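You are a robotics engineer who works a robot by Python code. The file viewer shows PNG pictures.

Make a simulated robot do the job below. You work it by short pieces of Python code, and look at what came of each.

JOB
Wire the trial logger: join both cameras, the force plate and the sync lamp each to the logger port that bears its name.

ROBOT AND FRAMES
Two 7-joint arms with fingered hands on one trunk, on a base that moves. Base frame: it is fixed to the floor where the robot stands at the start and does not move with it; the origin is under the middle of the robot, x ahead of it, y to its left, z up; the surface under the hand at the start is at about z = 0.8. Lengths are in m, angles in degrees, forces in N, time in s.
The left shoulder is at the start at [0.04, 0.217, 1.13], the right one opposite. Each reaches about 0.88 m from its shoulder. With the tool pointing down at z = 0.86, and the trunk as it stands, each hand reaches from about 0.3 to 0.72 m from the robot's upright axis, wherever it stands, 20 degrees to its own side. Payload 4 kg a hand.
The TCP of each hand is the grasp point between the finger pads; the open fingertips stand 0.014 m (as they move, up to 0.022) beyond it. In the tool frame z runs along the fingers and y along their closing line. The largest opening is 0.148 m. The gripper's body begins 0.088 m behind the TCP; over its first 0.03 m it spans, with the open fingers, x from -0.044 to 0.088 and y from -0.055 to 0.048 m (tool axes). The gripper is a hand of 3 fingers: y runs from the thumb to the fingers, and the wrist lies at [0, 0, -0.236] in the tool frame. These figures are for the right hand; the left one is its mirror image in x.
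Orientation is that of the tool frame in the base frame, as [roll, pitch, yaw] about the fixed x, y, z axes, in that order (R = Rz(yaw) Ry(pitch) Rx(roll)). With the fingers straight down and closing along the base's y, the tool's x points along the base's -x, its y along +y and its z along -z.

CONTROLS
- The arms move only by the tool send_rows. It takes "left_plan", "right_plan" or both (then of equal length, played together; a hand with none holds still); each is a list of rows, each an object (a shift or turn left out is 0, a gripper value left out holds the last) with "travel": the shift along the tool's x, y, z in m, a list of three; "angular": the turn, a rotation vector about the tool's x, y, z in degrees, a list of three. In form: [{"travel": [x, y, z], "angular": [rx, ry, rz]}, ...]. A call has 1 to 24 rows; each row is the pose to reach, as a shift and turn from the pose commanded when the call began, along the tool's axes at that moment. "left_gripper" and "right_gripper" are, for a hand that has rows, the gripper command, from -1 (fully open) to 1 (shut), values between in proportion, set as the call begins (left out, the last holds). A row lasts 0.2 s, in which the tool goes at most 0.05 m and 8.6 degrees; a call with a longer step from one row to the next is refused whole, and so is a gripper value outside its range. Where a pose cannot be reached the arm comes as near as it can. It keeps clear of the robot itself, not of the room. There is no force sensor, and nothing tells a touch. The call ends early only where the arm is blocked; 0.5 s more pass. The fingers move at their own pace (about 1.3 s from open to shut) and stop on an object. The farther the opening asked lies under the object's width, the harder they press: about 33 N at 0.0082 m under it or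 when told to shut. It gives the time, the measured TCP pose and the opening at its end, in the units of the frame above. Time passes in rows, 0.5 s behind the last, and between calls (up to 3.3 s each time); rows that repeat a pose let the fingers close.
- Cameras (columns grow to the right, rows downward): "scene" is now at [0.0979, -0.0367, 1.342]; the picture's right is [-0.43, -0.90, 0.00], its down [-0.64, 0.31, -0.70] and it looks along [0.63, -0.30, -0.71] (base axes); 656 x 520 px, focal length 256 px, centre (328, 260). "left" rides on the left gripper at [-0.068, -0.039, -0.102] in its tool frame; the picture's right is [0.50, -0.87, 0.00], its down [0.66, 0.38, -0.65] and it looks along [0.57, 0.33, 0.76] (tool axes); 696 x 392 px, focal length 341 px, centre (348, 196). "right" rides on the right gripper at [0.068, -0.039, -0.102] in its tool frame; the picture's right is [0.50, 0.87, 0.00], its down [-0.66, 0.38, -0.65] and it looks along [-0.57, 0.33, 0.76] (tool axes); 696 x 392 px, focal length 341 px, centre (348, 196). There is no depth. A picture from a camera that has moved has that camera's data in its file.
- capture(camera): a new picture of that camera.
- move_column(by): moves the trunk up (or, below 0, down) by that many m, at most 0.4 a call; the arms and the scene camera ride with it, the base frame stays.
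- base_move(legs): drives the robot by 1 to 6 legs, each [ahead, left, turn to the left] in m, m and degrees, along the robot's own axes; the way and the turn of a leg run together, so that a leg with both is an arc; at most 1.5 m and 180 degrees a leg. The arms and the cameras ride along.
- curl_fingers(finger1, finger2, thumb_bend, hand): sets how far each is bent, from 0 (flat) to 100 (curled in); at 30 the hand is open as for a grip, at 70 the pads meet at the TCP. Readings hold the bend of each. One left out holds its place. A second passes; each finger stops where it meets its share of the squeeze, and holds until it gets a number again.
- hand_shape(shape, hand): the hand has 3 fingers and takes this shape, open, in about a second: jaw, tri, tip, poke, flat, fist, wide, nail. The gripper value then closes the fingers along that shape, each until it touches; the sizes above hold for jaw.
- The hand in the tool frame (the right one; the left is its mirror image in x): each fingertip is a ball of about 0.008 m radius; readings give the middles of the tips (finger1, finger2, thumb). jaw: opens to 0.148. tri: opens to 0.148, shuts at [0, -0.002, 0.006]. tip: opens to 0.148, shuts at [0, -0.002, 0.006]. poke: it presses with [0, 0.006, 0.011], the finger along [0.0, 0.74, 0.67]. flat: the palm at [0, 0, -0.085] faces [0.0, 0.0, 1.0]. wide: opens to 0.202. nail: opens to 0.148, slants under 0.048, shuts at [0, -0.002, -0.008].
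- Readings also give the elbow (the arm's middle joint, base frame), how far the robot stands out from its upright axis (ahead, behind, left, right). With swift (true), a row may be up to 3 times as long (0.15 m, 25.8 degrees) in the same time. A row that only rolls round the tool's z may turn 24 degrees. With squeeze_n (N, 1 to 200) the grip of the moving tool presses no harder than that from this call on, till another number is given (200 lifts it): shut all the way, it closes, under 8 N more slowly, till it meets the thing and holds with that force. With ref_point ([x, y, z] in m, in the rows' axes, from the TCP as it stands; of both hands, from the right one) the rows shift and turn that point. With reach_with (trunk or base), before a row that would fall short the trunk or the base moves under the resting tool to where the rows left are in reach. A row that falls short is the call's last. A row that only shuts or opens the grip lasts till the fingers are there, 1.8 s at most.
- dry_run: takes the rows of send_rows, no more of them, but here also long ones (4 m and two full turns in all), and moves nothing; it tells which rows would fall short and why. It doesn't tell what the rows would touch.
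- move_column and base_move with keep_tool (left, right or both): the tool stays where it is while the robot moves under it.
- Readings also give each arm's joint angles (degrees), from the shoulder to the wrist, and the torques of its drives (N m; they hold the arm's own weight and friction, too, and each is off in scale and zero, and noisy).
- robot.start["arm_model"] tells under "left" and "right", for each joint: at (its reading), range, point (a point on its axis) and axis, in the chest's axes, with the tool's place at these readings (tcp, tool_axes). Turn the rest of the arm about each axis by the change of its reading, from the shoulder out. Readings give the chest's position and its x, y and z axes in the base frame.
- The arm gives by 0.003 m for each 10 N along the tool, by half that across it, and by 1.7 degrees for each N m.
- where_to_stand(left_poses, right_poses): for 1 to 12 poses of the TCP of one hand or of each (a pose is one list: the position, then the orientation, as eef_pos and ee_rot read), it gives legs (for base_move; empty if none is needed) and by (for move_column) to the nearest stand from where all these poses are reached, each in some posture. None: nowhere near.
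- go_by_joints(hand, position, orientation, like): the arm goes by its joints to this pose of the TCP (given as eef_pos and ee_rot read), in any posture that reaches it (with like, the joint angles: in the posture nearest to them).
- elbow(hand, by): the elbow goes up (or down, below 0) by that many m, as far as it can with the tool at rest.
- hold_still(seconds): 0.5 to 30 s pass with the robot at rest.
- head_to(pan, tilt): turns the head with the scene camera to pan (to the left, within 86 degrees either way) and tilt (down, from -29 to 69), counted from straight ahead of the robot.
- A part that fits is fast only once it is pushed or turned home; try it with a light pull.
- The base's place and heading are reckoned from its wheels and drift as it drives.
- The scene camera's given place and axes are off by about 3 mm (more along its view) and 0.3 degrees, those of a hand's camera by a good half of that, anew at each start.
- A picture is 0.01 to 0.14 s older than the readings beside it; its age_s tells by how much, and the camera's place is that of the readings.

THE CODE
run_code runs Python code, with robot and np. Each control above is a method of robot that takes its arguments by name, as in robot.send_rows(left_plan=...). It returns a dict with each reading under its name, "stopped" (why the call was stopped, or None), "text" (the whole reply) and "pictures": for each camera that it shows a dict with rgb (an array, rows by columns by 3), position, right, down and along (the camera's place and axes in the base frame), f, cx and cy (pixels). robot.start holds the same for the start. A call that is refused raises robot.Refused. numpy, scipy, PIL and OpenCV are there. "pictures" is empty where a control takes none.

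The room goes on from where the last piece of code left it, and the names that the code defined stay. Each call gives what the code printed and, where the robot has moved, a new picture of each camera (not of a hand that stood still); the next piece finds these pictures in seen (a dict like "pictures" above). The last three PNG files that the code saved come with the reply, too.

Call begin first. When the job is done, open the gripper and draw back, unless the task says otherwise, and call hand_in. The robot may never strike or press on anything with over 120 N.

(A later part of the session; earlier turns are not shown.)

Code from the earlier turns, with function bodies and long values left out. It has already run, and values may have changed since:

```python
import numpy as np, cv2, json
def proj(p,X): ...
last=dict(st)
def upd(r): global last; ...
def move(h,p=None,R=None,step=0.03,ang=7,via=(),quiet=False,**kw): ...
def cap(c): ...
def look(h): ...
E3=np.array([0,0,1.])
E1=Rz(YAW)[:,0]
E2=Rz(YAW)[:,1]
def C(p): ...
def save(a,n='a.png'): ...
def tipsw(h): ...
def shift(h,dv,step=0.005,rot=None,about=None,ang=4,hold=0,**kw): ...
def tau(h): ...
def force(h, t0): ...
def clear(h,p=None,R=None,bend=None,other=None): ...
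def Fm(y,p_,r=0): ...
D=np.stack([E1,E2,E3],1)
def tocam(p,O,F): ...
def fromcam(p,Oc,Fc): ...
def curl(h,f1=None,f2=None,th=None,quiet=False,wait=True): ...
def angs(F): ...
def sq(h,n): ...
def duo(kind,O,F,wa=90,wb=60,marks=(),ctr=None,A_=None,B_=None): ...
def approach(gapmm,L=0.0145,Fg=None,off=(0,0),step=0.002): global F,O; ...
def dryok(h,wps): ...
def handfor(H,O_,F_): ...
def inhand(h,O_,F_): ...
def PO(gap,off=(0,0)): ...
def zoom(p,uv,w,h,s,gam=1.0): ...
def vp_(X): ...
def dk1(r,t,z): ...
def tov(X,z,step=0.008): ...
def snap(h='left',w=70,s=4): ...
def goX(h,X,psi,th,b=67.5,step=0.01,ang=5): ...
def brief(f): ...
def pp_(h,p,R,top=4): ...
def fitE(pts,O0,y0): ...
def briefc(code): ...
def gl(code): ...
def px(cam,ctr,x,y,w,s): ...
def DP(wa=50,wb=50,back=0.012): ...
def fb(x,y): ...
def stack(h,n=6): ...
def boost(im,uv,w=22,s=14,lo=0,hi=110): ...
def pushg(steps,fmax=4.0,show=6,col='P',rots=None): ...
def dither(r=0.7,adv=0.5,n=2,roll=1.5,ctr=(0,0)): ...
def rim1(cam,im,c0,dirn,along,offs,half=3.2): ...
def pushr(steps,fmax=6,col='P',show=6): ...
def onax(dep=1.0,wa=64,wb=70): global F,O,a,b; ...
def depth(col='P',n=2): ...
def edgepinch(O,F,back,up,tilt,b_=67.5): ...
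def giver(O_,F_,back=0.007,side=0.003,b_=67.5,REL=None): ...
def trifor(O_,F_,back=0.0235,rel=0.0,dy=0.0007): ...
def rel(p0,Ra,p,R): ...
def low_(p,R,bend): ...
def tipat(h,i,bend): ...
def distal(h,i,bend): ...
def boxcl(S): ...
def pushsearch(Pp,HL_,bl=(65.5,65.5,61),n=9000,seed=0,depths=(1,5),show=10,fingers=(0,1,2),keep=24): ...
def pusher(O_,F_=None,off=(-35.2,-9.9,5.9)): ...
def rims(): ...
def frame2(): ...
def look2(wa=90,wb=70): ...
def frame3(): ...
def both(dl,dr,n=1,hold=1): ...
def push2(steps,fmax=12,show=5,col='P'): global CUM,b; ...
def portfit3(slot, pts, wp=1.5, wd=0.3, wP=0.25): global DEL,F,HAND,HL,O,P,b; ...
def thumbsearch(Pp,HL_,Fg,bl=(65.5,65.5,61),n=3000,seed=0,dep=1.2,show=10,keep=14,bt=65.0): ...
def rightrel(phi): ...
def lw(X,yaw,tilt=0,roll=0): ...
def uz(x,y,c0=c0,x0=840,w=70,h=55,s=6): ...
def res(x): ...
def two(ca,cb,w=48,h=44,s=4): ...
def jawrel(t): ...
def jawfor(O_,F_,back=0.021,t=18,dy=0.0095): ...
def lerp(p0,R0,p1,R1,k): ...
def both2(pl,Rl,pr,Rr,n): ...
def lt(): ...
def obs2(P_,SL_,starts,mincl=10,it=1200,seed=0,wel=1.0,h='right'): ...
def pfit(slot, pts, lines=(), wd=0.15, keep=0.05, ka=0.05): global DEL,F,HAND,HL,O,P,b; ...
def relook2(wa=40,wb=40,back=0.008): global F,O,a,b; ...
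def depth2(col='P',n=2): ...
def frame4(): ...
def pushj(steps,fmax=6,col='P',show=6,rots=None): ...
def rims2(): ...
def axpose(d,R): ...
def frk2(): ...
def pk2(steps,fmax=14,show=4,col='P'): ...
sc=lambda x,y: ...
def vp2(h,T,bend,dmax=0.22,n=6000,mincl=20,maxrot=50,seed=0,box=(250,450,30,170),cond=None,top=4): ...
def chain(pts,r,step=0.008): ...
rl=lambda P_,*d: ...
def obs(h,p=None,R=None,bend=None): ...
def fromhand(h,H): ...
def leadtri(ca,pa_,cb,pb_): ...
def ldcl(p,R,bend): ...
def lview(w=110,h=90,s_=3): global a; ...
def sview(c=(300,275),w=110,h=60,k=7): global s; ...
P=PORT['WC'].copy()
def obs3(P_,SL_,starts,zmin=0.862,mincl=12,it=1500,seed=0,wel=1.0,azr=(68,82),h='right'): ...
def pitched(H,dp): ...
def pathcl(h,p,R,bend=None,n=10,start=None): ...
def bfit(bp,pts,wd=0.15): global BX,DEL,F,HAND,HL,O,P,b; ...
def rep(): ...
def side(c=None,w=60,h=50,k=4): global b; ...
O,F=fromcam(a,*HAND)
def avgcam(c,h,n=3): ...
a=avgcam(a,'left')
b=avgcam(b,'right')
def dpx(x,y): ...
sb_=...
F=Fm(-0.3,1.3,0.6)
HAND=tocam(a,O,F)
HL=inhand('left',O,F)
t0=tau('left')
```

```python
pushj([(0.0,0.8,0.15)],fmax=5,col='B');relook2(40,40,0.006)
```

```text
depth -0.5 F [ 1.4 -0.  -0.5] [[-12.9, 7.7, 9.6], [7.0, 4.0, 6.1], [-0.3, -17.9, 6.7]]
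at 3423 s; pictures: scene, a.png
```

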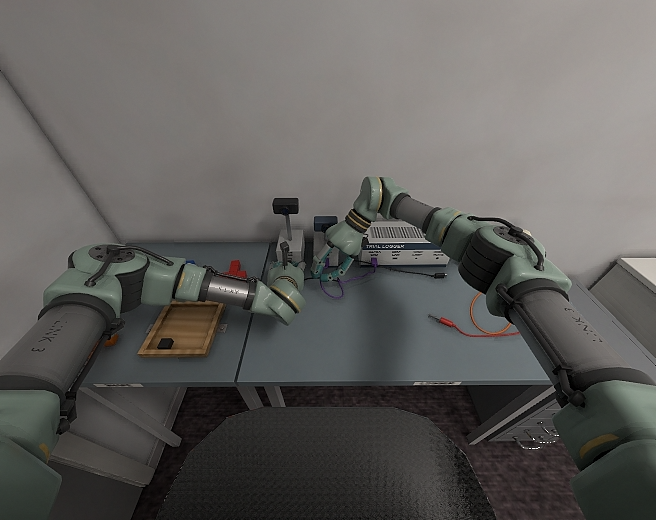

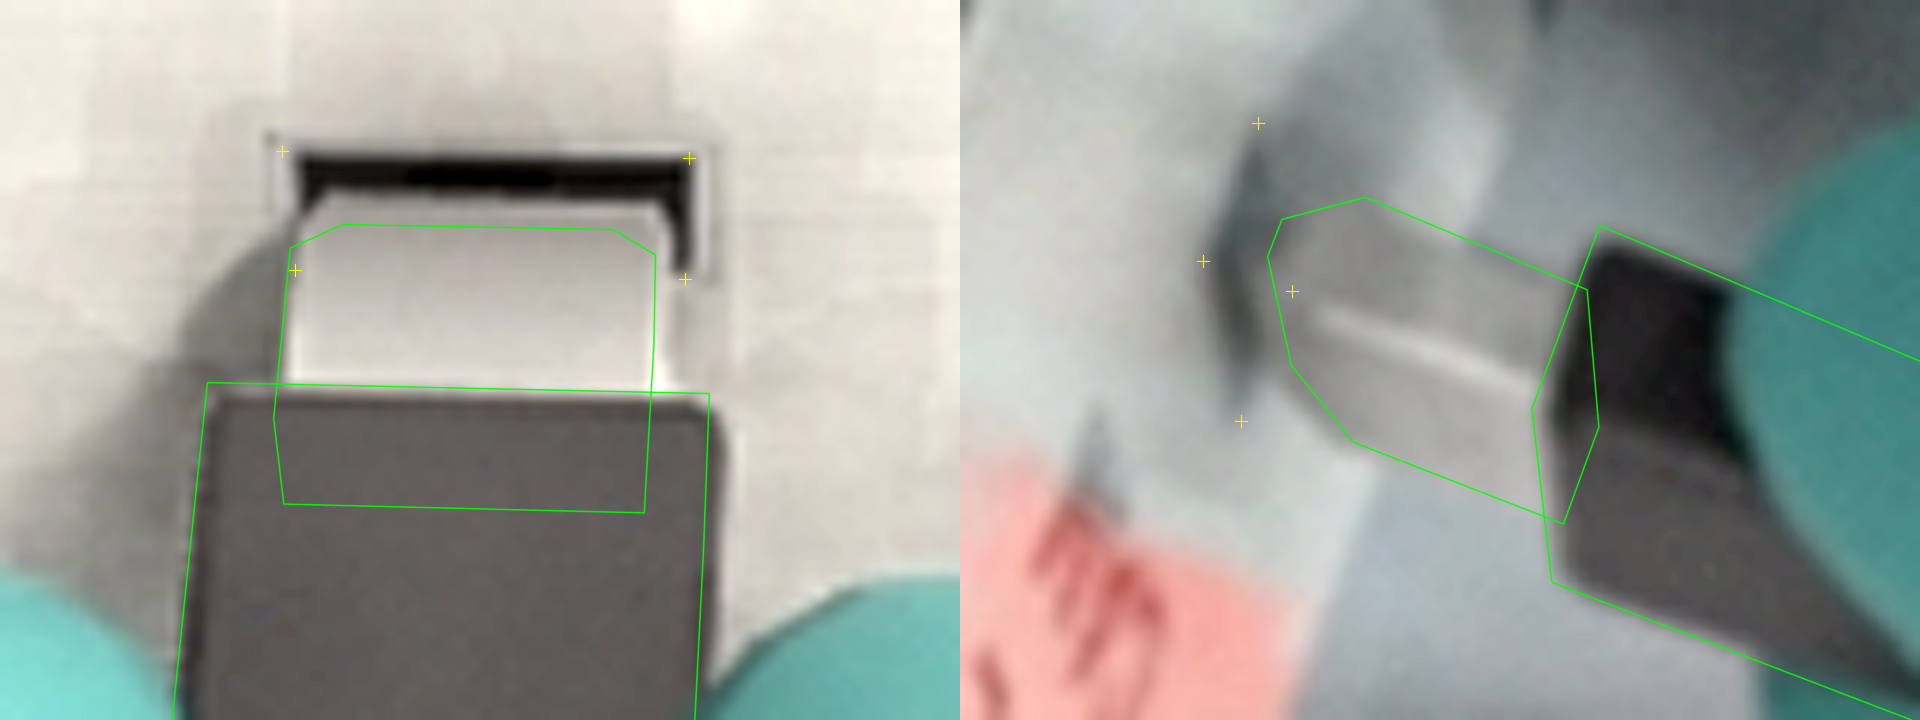

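```python
t0=tau('left')
pushj([(1.0,-0.15,0.1),(1,0,0),(1,0,0),(1,0,0)],fmax=6.5,col='B')
```

```text
depth 0.5 F [-1.7 -0.2  0.7] [[-12.9, 7.7, 9.6], [7.0, 4.0, 6.1], [-0.3, -17.9, 6.7]]
depth 1.1 F [-1.4  0.2  0.1] [[-12.9, 7.7, 9.6], [7.0, 4.0, 6.1], [-0.3, -17.9, 6.7]]
depth 1.2 F [-1.6 -0.1  0. ] [[-12.9, 7.7, 9.6], [7.0, 4.0, 6.1], [-0.3, -17.9, 6.7]]
depth 1.7 F [-1.8  0.1 -0.3] [[-12.9, 7.7, 9.6], [7.0, 4.0, 6.1], [-0.3, -17.9, 6.7]]
at 3427 s; pictures: scene, a.png
```

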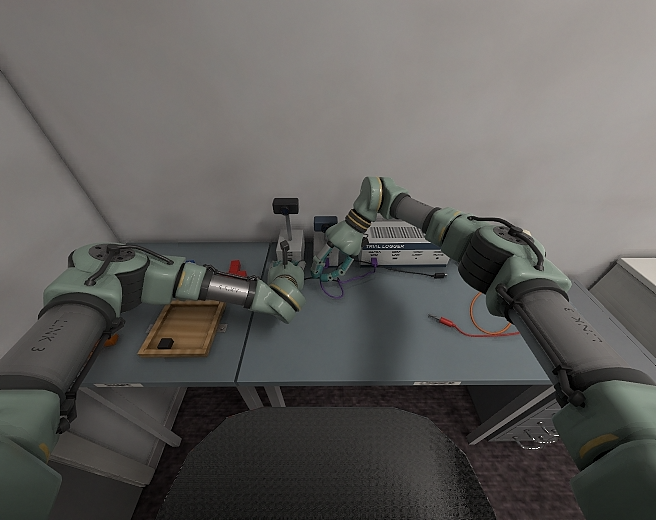

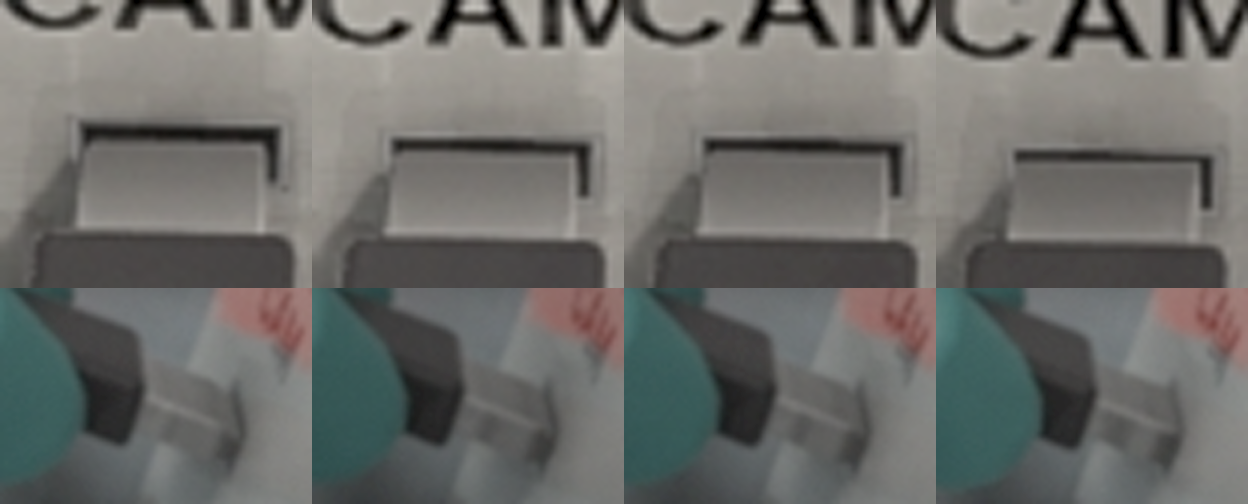

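```python
pushj([(1.0,-0.4,0),(1,0,0),(1,0,0),(1,0,0)],fmax=8,col='B');save(lview(75,90,4),'l.png')
```

```text
depth 2.8 F [-5.7  0.3  0.9] [[-11.4, 7.4, 9.6], [7.0, 4.0, 6.1], [-0.7, -17.3, 7.4]]
depth 5.6 F [-5.   0.2  0.3] [[-11.9, 8.0, 9.8], [7.0, 4.0, 6.1], [-0.7, -17.3, 7.4]]
depth 5.7 F [-7.3  0.4  1.1] [[-11.9, 8.0, 9.8], [7.0, 4.0, 6.1], [-0.7, -17.3, 7.4]]
depth 9.7 F [-2.9  0.9 -1.5] [[-10.4, 5.6, 7.9], [7.0, 4.0, 6.1], [-0.7, -20.6, 5.6]]
at 3432 s; pictures: scene, left, a.png, l.png
```

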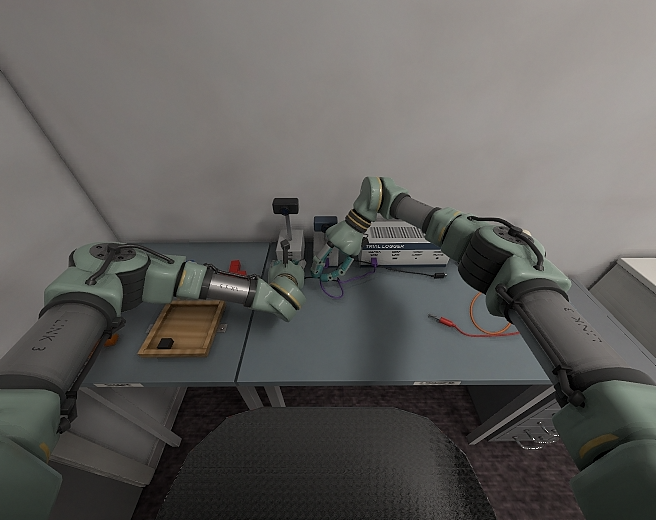

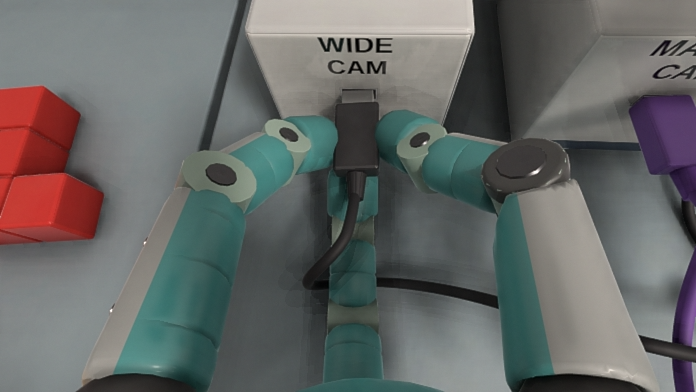

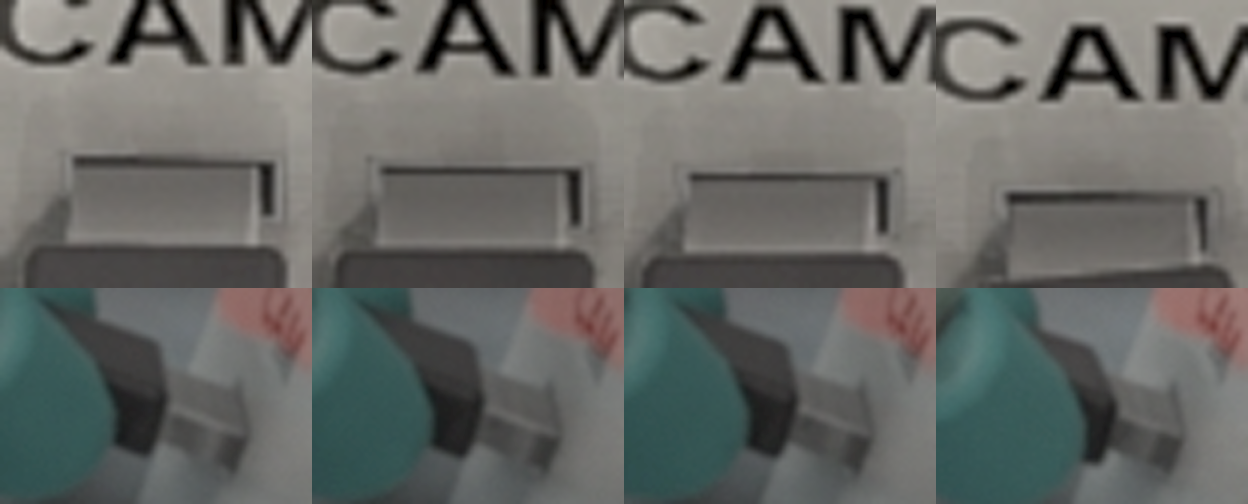

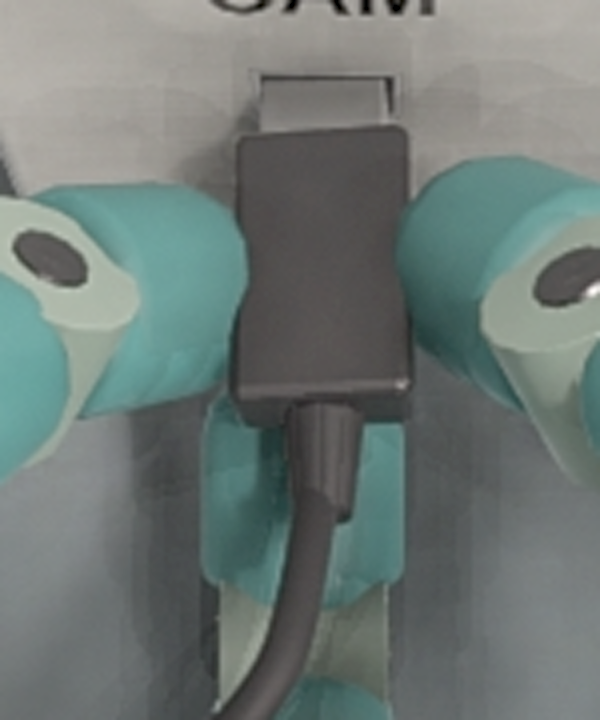

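```python
a=avgcam(C(look('left')),'left');b=avgcam(b,'right');O=P-E1*0.006;F=D.copy()
DP(wa=60,wb=40,back=0.016)
```

```text
at 3433 s; pictures: scene, a.png
```

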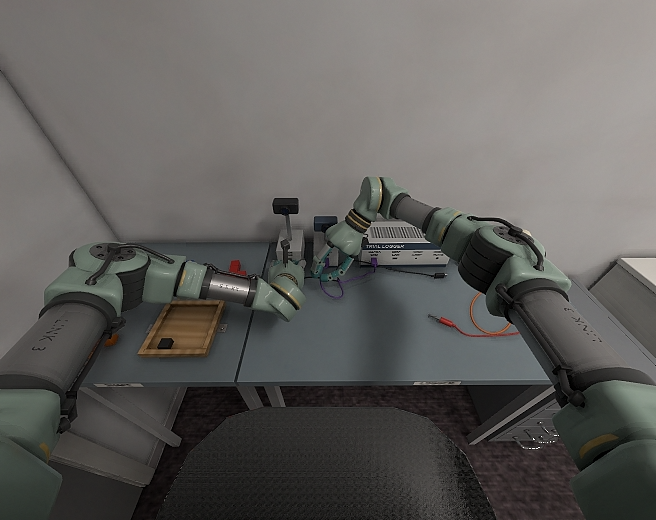

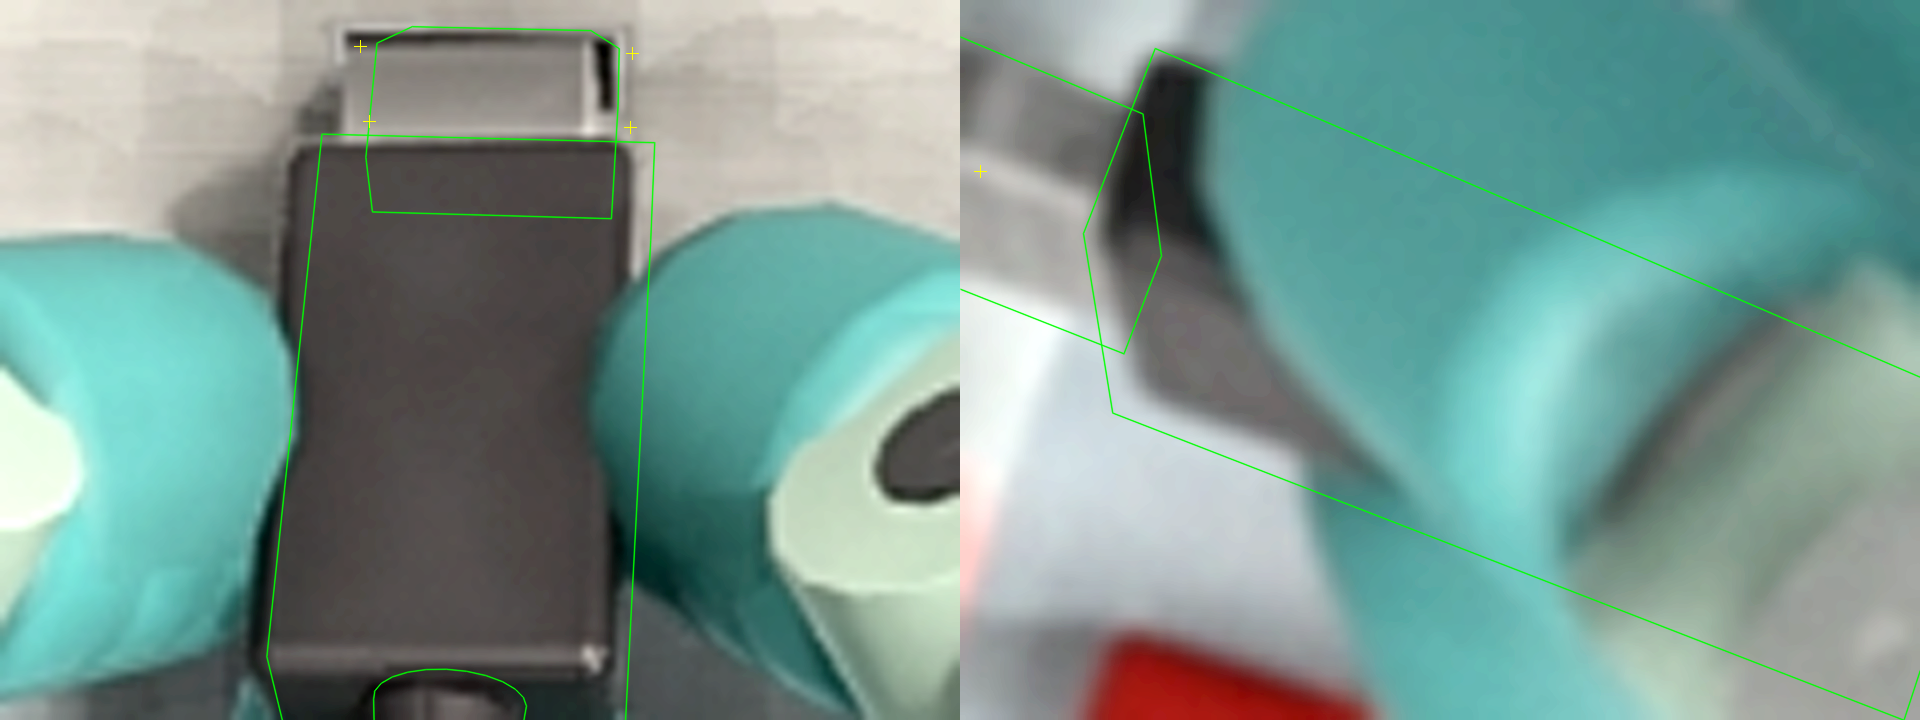

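```python
lt();print(np.round(force('left',t0),1))
sq('left',26);upd(robot.hold_still(seconds=0.7));lt()
curl('left',72,None,66.3);print(np.round(force('left',t0),1))
def frame5():
    l_=C(look('left')); r_=dict(b); r_['rgb']=cap('right')['rgb']
    A_=zoom(l_,(358,135),48,58,4,gam=0.8)
    B_=zoom(r_,proj(r_,P-E1*0.010),48,36,4,gam=0.6)[::-1,::-1]
    return np.vstack([A_,B_])
save(frame5(),'a.png')
```

```text
L [66.0, 70.0, 66.0] [[-11.8, 7.7, 8.8], [7.0, 4.0, 6.1], [0.0, -17.5, 5.8]]
[-4.9 -1.1  0.9]
   L [67.0, 70.0, 65.0] [[-9.5, 6.0, 8.2], [7.0, 4.0, 6.1], [-0.5, -20.5, 6.7]]
bend [64.0, 70.0, 67.0] tips [[-11.7, 13.4, 8.7], [7.0, 4.0, 6.1], [-0.4, -13.7, 4.6]]
[-3.1 -1.5  1.2]
at 3436 s; pictures: scene, a.png
```

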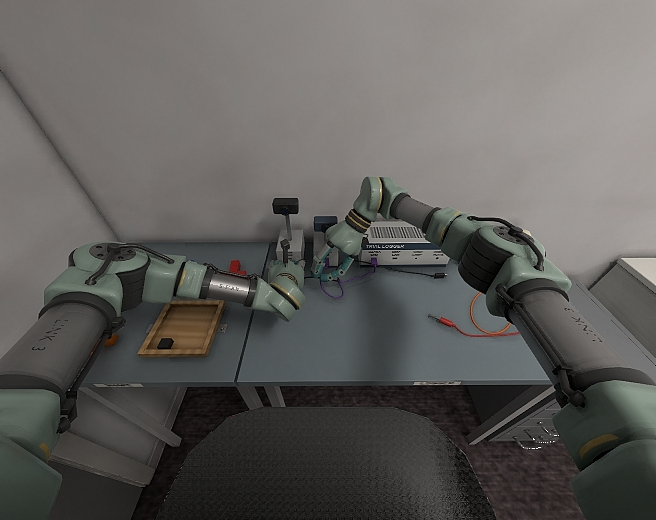

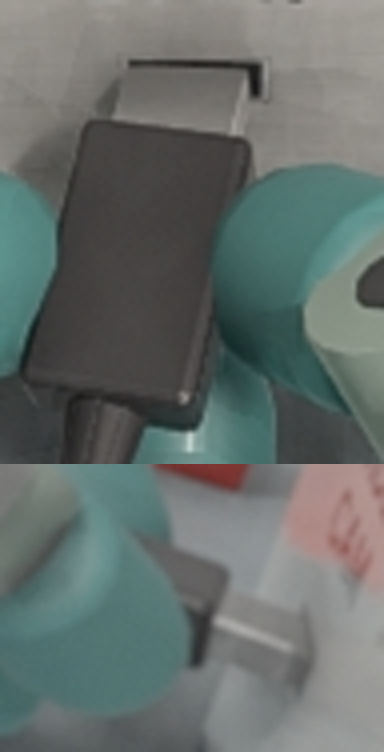

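```python
ims=[]
for k in range(4):
    ims.append(frame5());lt();print(np.round(force('left',t0),1))
save(np.hstack(ims),'a.png')
```

```text
L [64.0, 70.0, 67.0] [[-11.7, 13.4, 8.7], [7.0, 4.0, 6.1], [-0.4, -13.7, 4.6]]
[-1.5 -1.6  0.6]
   L [64.0, 70.0, 67.0] [[-11.7, 13.4, 8.7], [7.0, 4.0, 6.1], [-0.4, -13.7, 4.6]]
[-1.4 -1.4  0.2]
   L [64.0, 70.0, 67.0] [[-11.7, 13.4, 8.7], [7.0, 4.0, 6.1], [-0.4, -13.7, 4.6]]
[-2.4 -1.4  0.5]
   L [64.0, 70.0, 67.0] [[-11.7, 13.4, 8.7], [7.0, 4.0, 6.1], [-0.4, -13.7, 4.6]]
[-2.5 -1.7  0.9]
at 3438 s; pictures: scene, a.png
```

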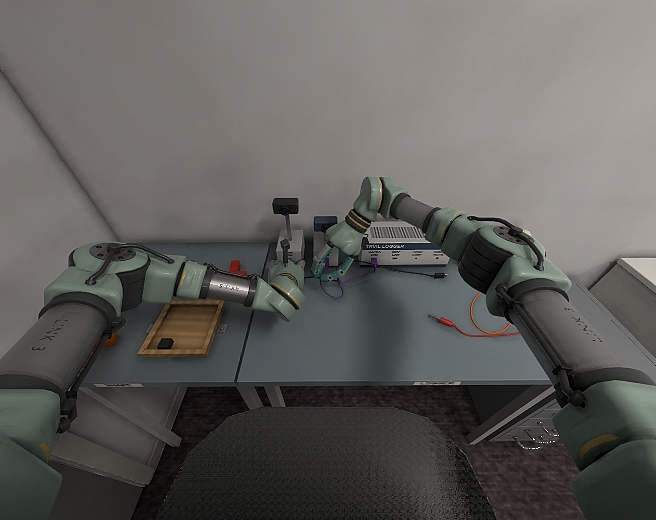

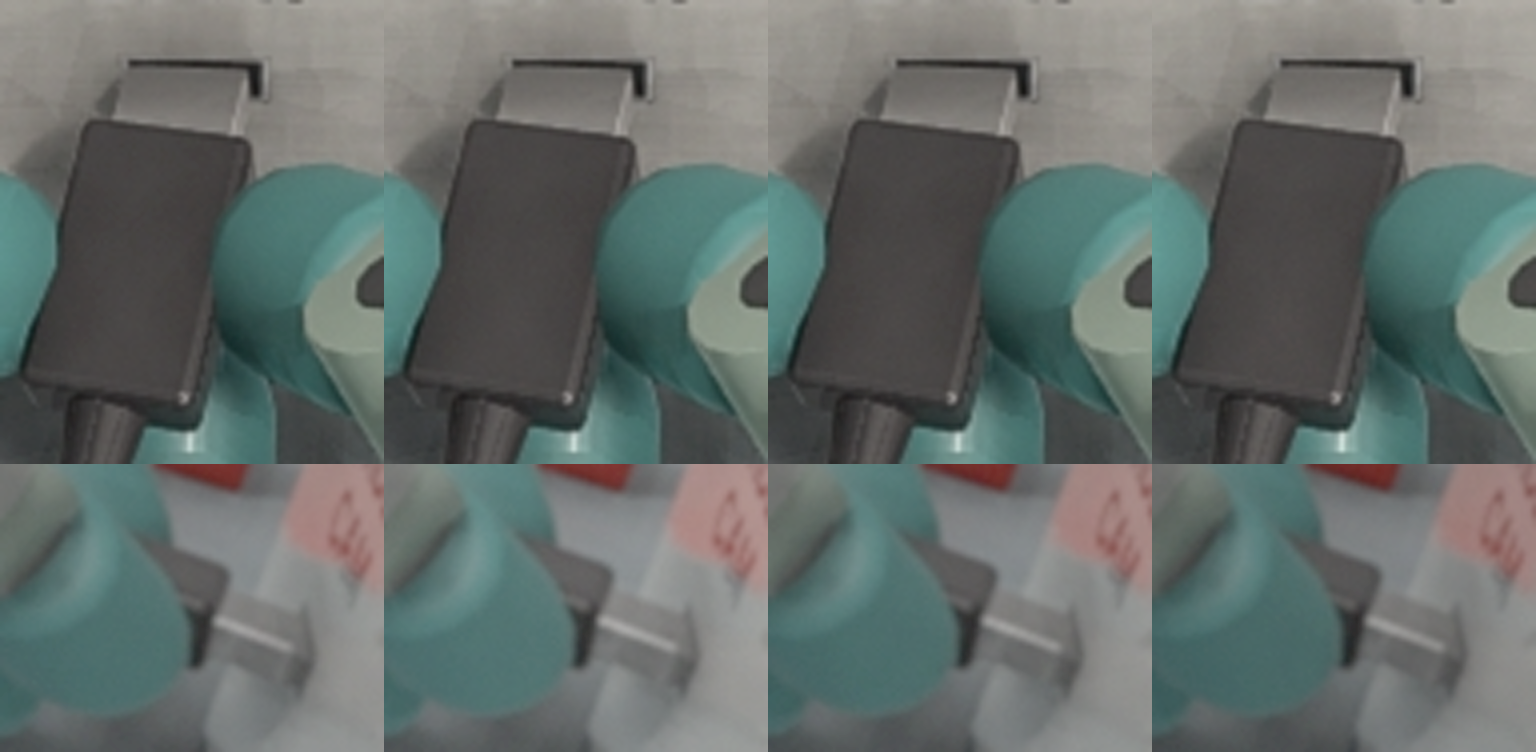

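```python
ims=[]
for d_ in ((0.2,-2.0,0),(0.2,-1.8,0)):
    shift('left',D@np.array(d_)*1e-3,step=0.001,hold=1);ims.append(frame5());lt();print(np.round(force('left',t0),1))
save(np.hstack(ims),'z.png')
a=avgcam(C(look('left')),'left');b=avgcam(b,'right');O=P-E1*0.007;F=D.copy()
DP(wa=80,wb=60,back=0.016)
```

```text
L [64.0, 70.0, 67.0] [[-11.7, 13.4, 8.7], [7.0, 4.0, 6.1], [-0.4, -13.7, 4.6]]
[-3.  -0.8  1.8]
   L [70.0, 69.0, 66.0] [[-5.5, 10.1, 4.9], [8.0, 4.0, 6.0], [-0.1, -18.2, 7.1]]
[-0.9 -0.2  1. ]
at 3442 s; pictures: scene, left, z.png, a.png
```

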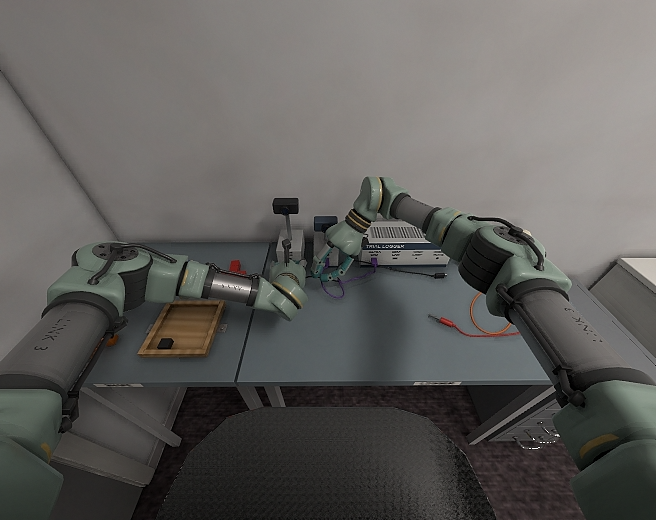

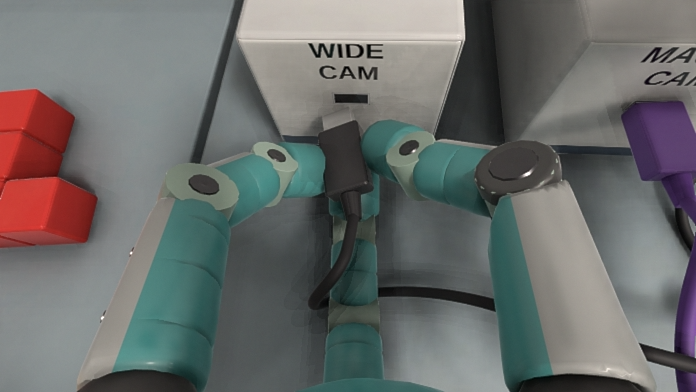

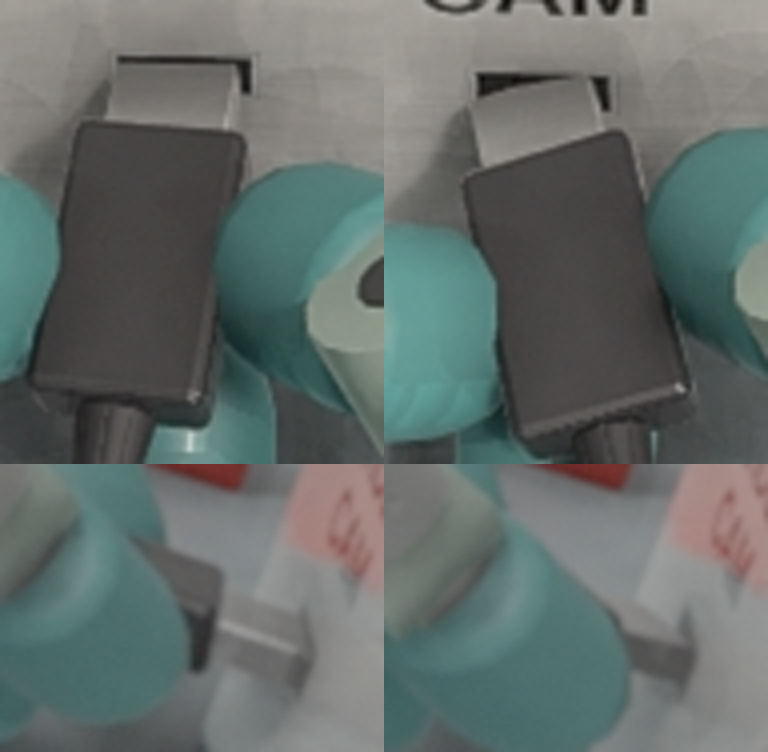

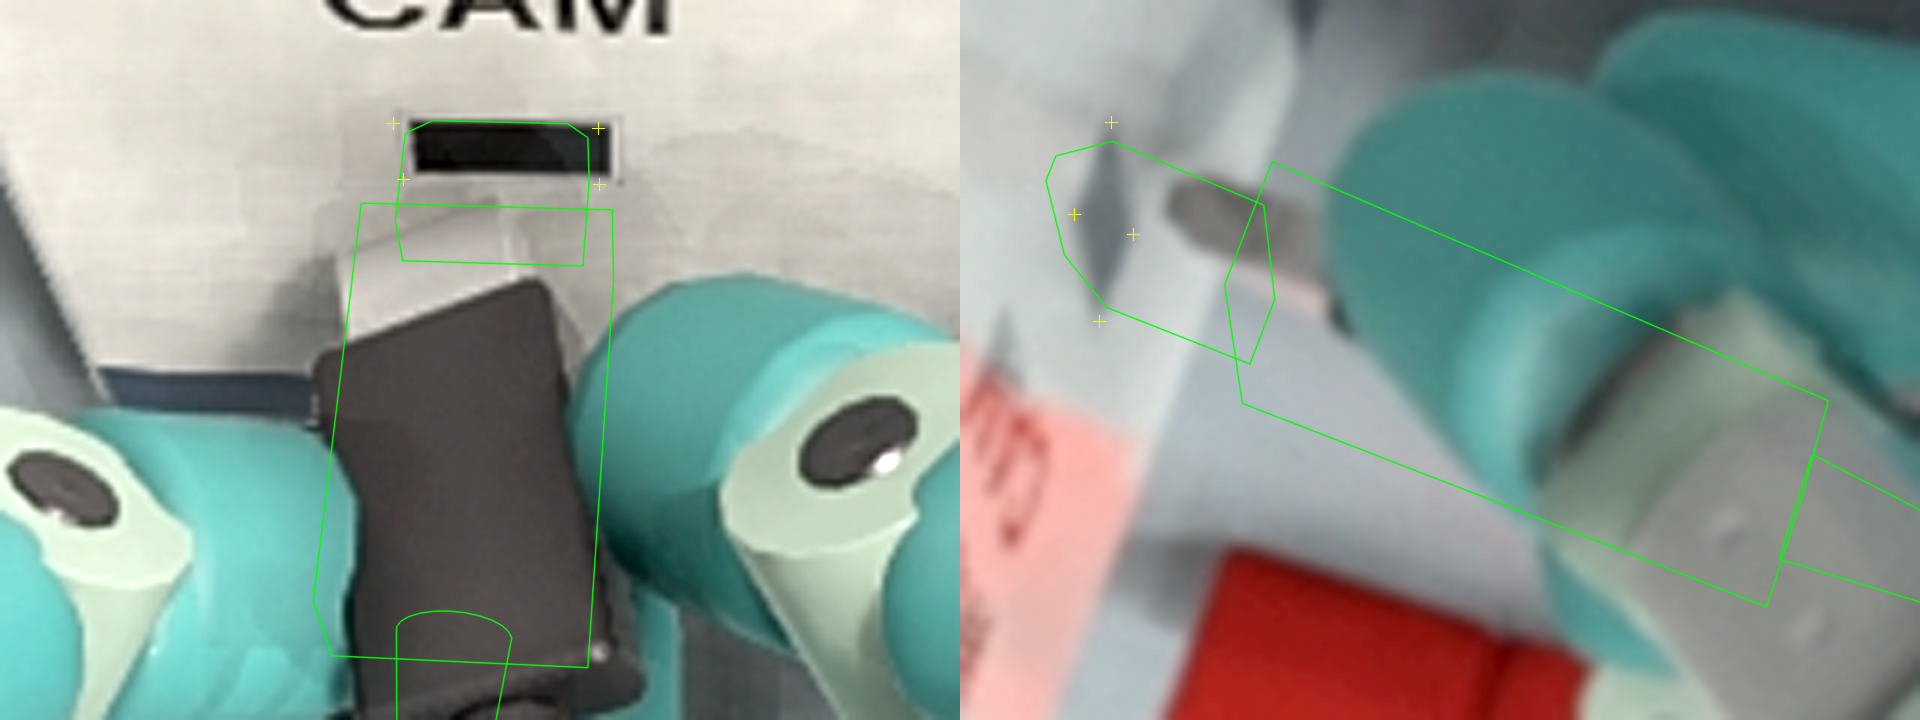

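```python
lt();a=avgcam(C(look('left')),'left');lt();b=avgcam(b,'right');O=P-E1*0.016-E3*0.003+E2*0.002;F=Fm(15,0,-20)
duo('U',O,F,wa=80,wb=60,marks=list(tipsw('left')),ctr=O-F[:,0]*0.014)
```

```text
L [69.0, 70.0, 66.0] [[-3.8, 14.7, 3.9], [7.7, 3.1, 5.7], [0.6, -12.5, 4.4]]
   L [69.0, 70.0, 66.0] [[-3.8, 14.7, 3.9], [7.7, 3.1, 5.7], [0.6, -12.5, 4.4]]
at 3443 s; pictures: scene, a.png
```

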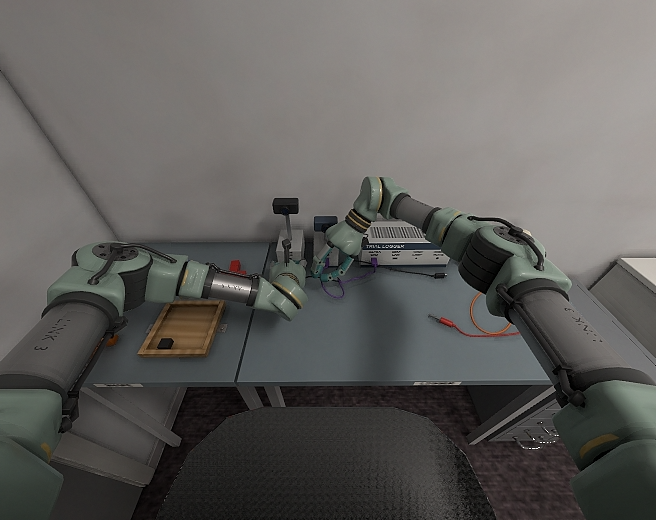

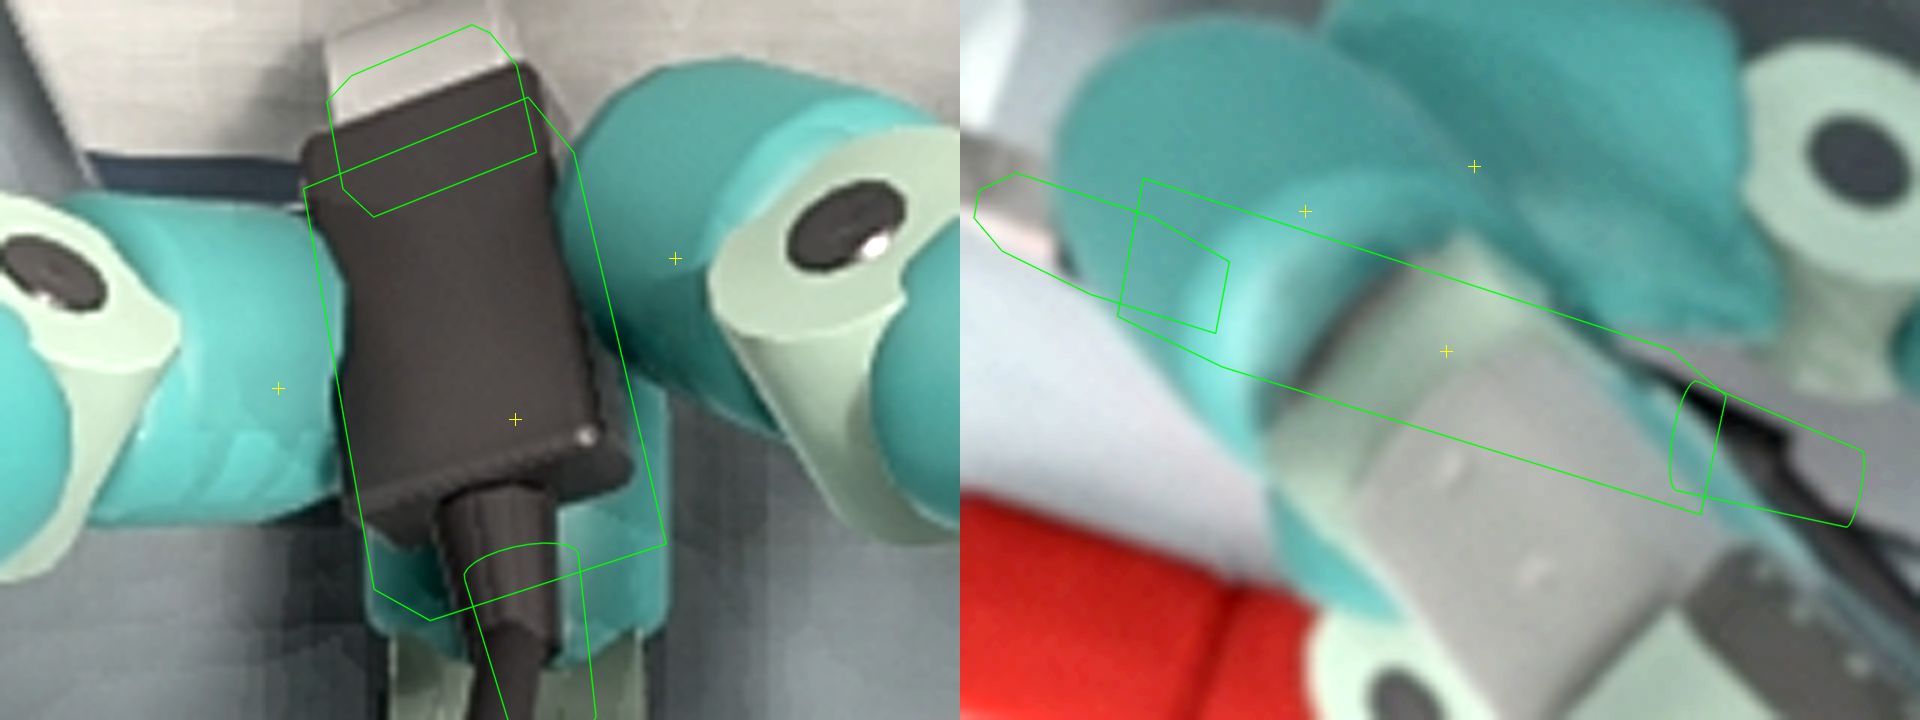

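```python
ut=px(b,P-E1*0.016,1168-960,205,60,8)
pfit([('a',px(a,P-E1*0.016,x,y,80,6),k) for x,y,k in((408,119,(1,1)),(612,122,(-1,1)),(416,172,(1,-1)),(611,176,(-1,-1)))]+sb_,
     [(299,140,(0,7.7,3.7)),(536,57,(0,-7.7,3.7)),(343,507,(-28,7.7,3.7)),(601,430,(-28,-7.7,3.7)),(392,552,(-28,7.7,-3.7),0.7),(637,480,(-28,-7.7,-3.7)),(325,38,(9.5,5.7,1.8),0.5),(575,122,(0,-7.7,-3.7),0.5),
      ('b',ut,(9.5,-5,0),0.7)],wd=1.0)
rep();duo('U',O,F,wa=80,wb=60,marks=list(tipsw('left')),ctr=O-F[:,0]*0.010)
```

```text
res [-0.3 -0.3  0.1  0.  -0.1  0.2  0.4  0.4 -0.4  0.8  0.2 -0.1 -0.4  0.2  0.3 -0.7  1.1 -0.9 -1.3 -0.2  0.8 -0.4 -0.4 -0.4  0.4  0.7 -0.2  1.   0.6 -0.3 -0.9
  0.3  0.7 -0. ] 
d [-0.3  0.2  0.1] dP [-0.5 -1.   0.7] dO [2.7 0.4 0.6] ypr [ 12.6  -8.2 -15.4] tip rel port [-3.6  5.4 -4.5]
left tips [[-12.0, 14.9, -5.3], [-13.6, 1.7, -15.0], [-11.6, -12.6, -5.7]]
z in D [ 0.94  0.   -0.34] y [-0.05  0.99 -0.14] {'desk': -1, 'WC': 9, 'other': 28}
at 3443 s; pictures: a.png
```

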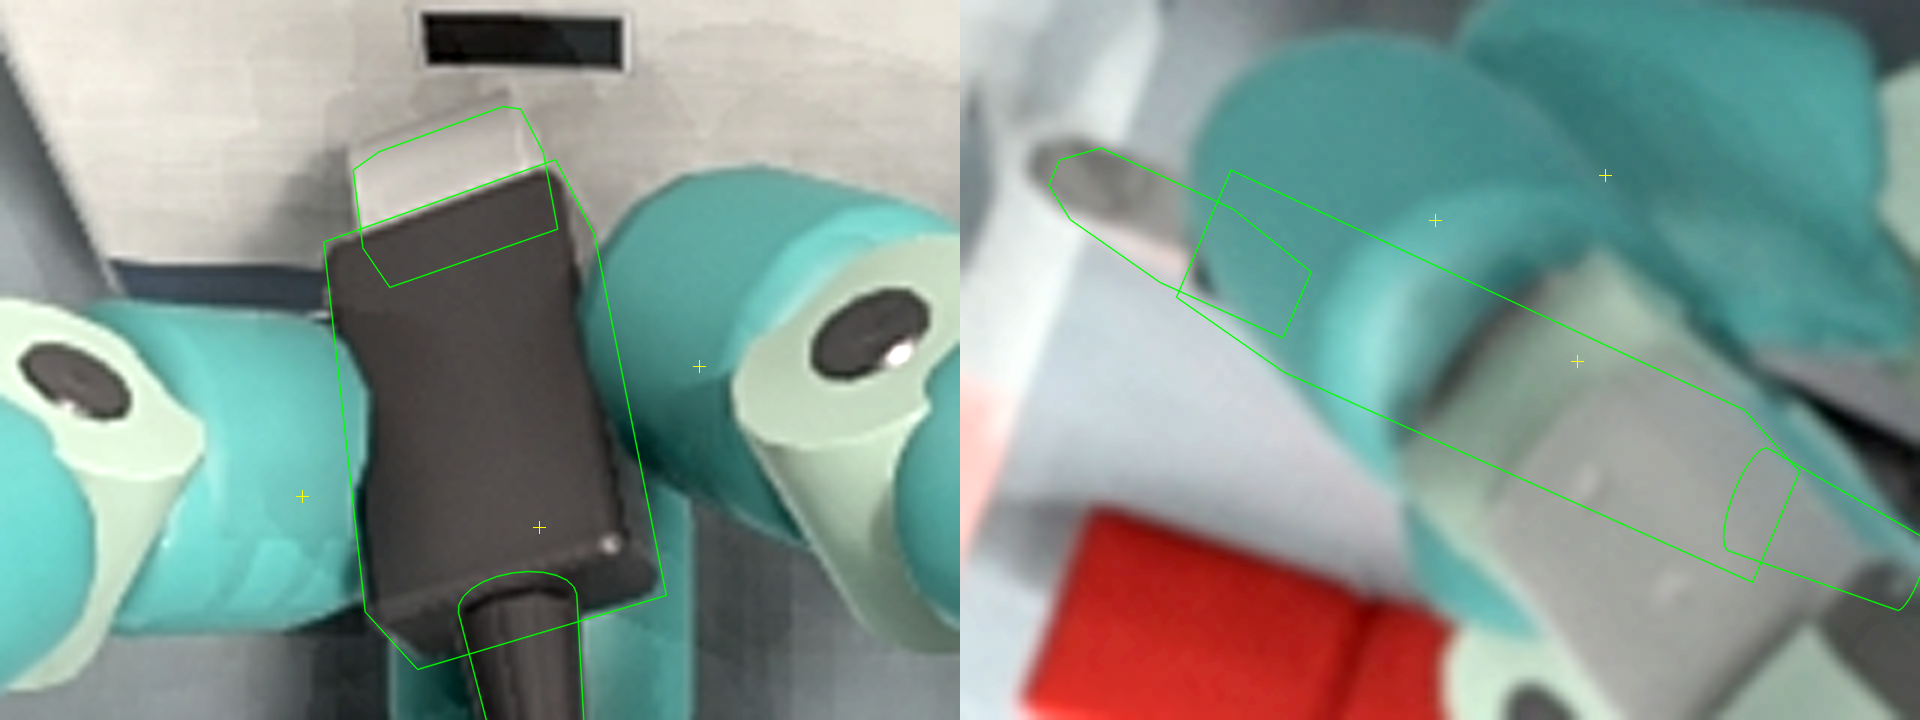

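```python
shift('left',-E1*0.005+E3*0.008,step=0.002);lt()
p_,R_=handfor(HL,PO(9,(0,5)),D);print(clear('left',p_,R_),dryok('left',[(p_,R_)]))
move('left',p_,R_,step=0.003,ang=2);lt();print(last['left_elbow'])
a=avgcam(C(look('left')),'left');b=avgcam(b,'right');O,F=fromcam(a,*HAND);lt()
DP(wa=80,wb=68,back=0.021)
```

```text
L [69.0, 70.0, 66.0] [[-3.8, 14.7, 3.9], [7.7, 3.1, 5.7], [0.6, -12.5, 4.4]]
{'desk': 4, 'WC': 22, 'other': 26} True
left at [0.6844 0.139  0.8419] err mm [-0.5  0.8  0.9] deg [-0.3  0.2 -0. ] q [83.5, 23.4, -124.4, 103.4, 25.9, -91.5, -112.3]
   L [69.0, 70.0, 66.0] [[-3.8, 14.7, 3.9], [7.7, 3.1, 5.7], [0.6, -12.5, 4.4]]
[0.4395, 0.3857, 1.0889]
   L [69.0, 70.0, 66.0] [[-3.8, 14.7, 3.9], [7.7, 3.1, 5.7], [0.6, -12.5, 4.4]]
at 3447 s; pictures: scene, left, a.png
```

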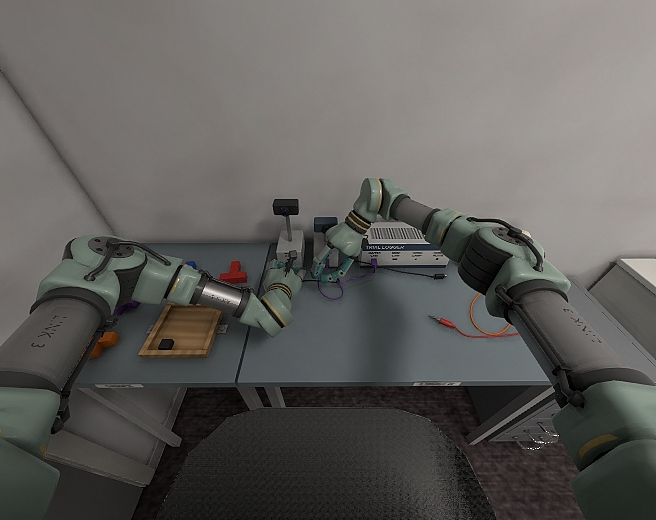

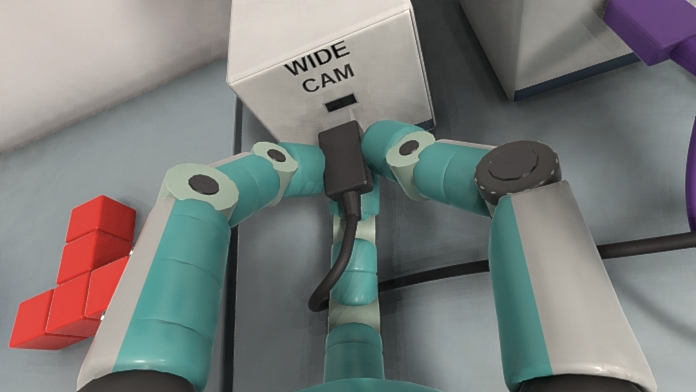

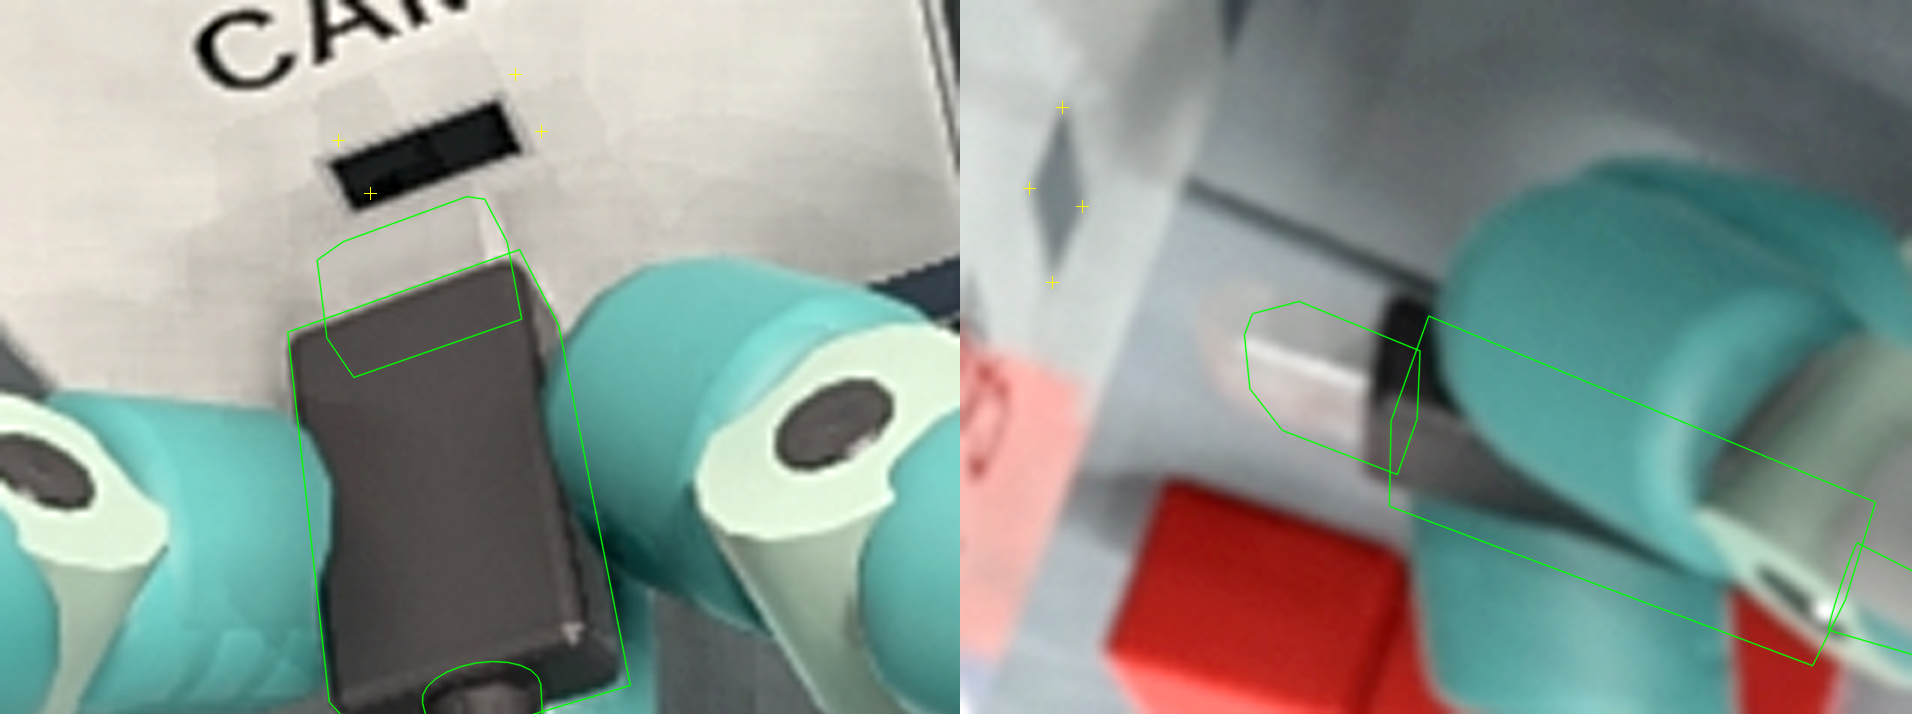

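```python
pfit([(328,162,(1,1)),(502,98,(-1,1)),(355,213,(1,-1)),(525,151,(-1,-1))]+sb_,
     [(287,335,(0,7.7,3.7)),(521,253,(0,-7.7,3.7)),(330,700,(-28,7.7,3.7)),(585,630,(-28,-7.7,3.7)),(622,678,(-28,-7.7,-3.7)),(560,318,(0,-7.7,-3.7),0.5),(315,250,(9.5,5.7,1.8),0.3),(480,188,(9.5,-5.7,1.8),0.3),
      (1392,290,(0,-7.7,-3.7)),(1367,390,(0,-7.7,3.7)),(1360,475,(0,7.7,3.7),0.7),(1200,300,(9.5,-5.5,0),0.5)],
     lines=[(1385,397,(0,-7.7,3.7),(1,0,0)),(1445,415,(0,-7.7,3.7),(1,0,0)),(1430,497,(0,7.7,3.7),(1,0,0)),(1600,545,(0,7.7,3.7),(1,0,0)),(1250,340,(0,-5.3,1.9),(1,0,0)),(1360,381,(0,-5.3,1.9),(1,0,0)),
            (320,322,(0,0,3.7),(0,1,0)),(495,260,(0,0,3.7),(0,1,0)),(360,692,(-28,0,3.7),(0,1,0)),(560,634,(-28,0,3.7),(0,1,0))])
rep();DP(wa=80,wb=68,back=0.021)
```

```text
res [-0.4 -0.3 -0.4 -0.3  0.3 -0.1  0.1  0.  -0.1  0.6  0.5 -0.3 -0.2 -0.   0.5 -0.9  1.5 -0.8 -1.5  0.2  1.8  0.2 -0.6 -0.2 -0.8  0.2 -1.  -0.1  0.3 -1.2 -0.3
 -0.9  0.  -0.  -0.5  0.1  0.1 -0.3  0.1 -0.8  0.3  1.  -0.3  1.7 -0.7 -1.  -0.   0.   0.8  0.3] 
d [ 0.6  1.4 -1.6] dP [ 0.4  1.7 -1.8] dO [ 2.6  0.7 -2.5] ypr [-0.8  2.8 -1.1] tip rel port [-8.7  1.1  4. ]
left tips [[-13.5, 12.8, -0.2], [-15.5, -0.3, -10.0], [-12.8, -14.8, -1.1]]
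z in D [ 0.92  0.02 -0.39] y [-0.07  0.99 -0.12] {'desk': 5, 'WC': 9, 'other': 28}
at 3447 s; pictures: a.png
```

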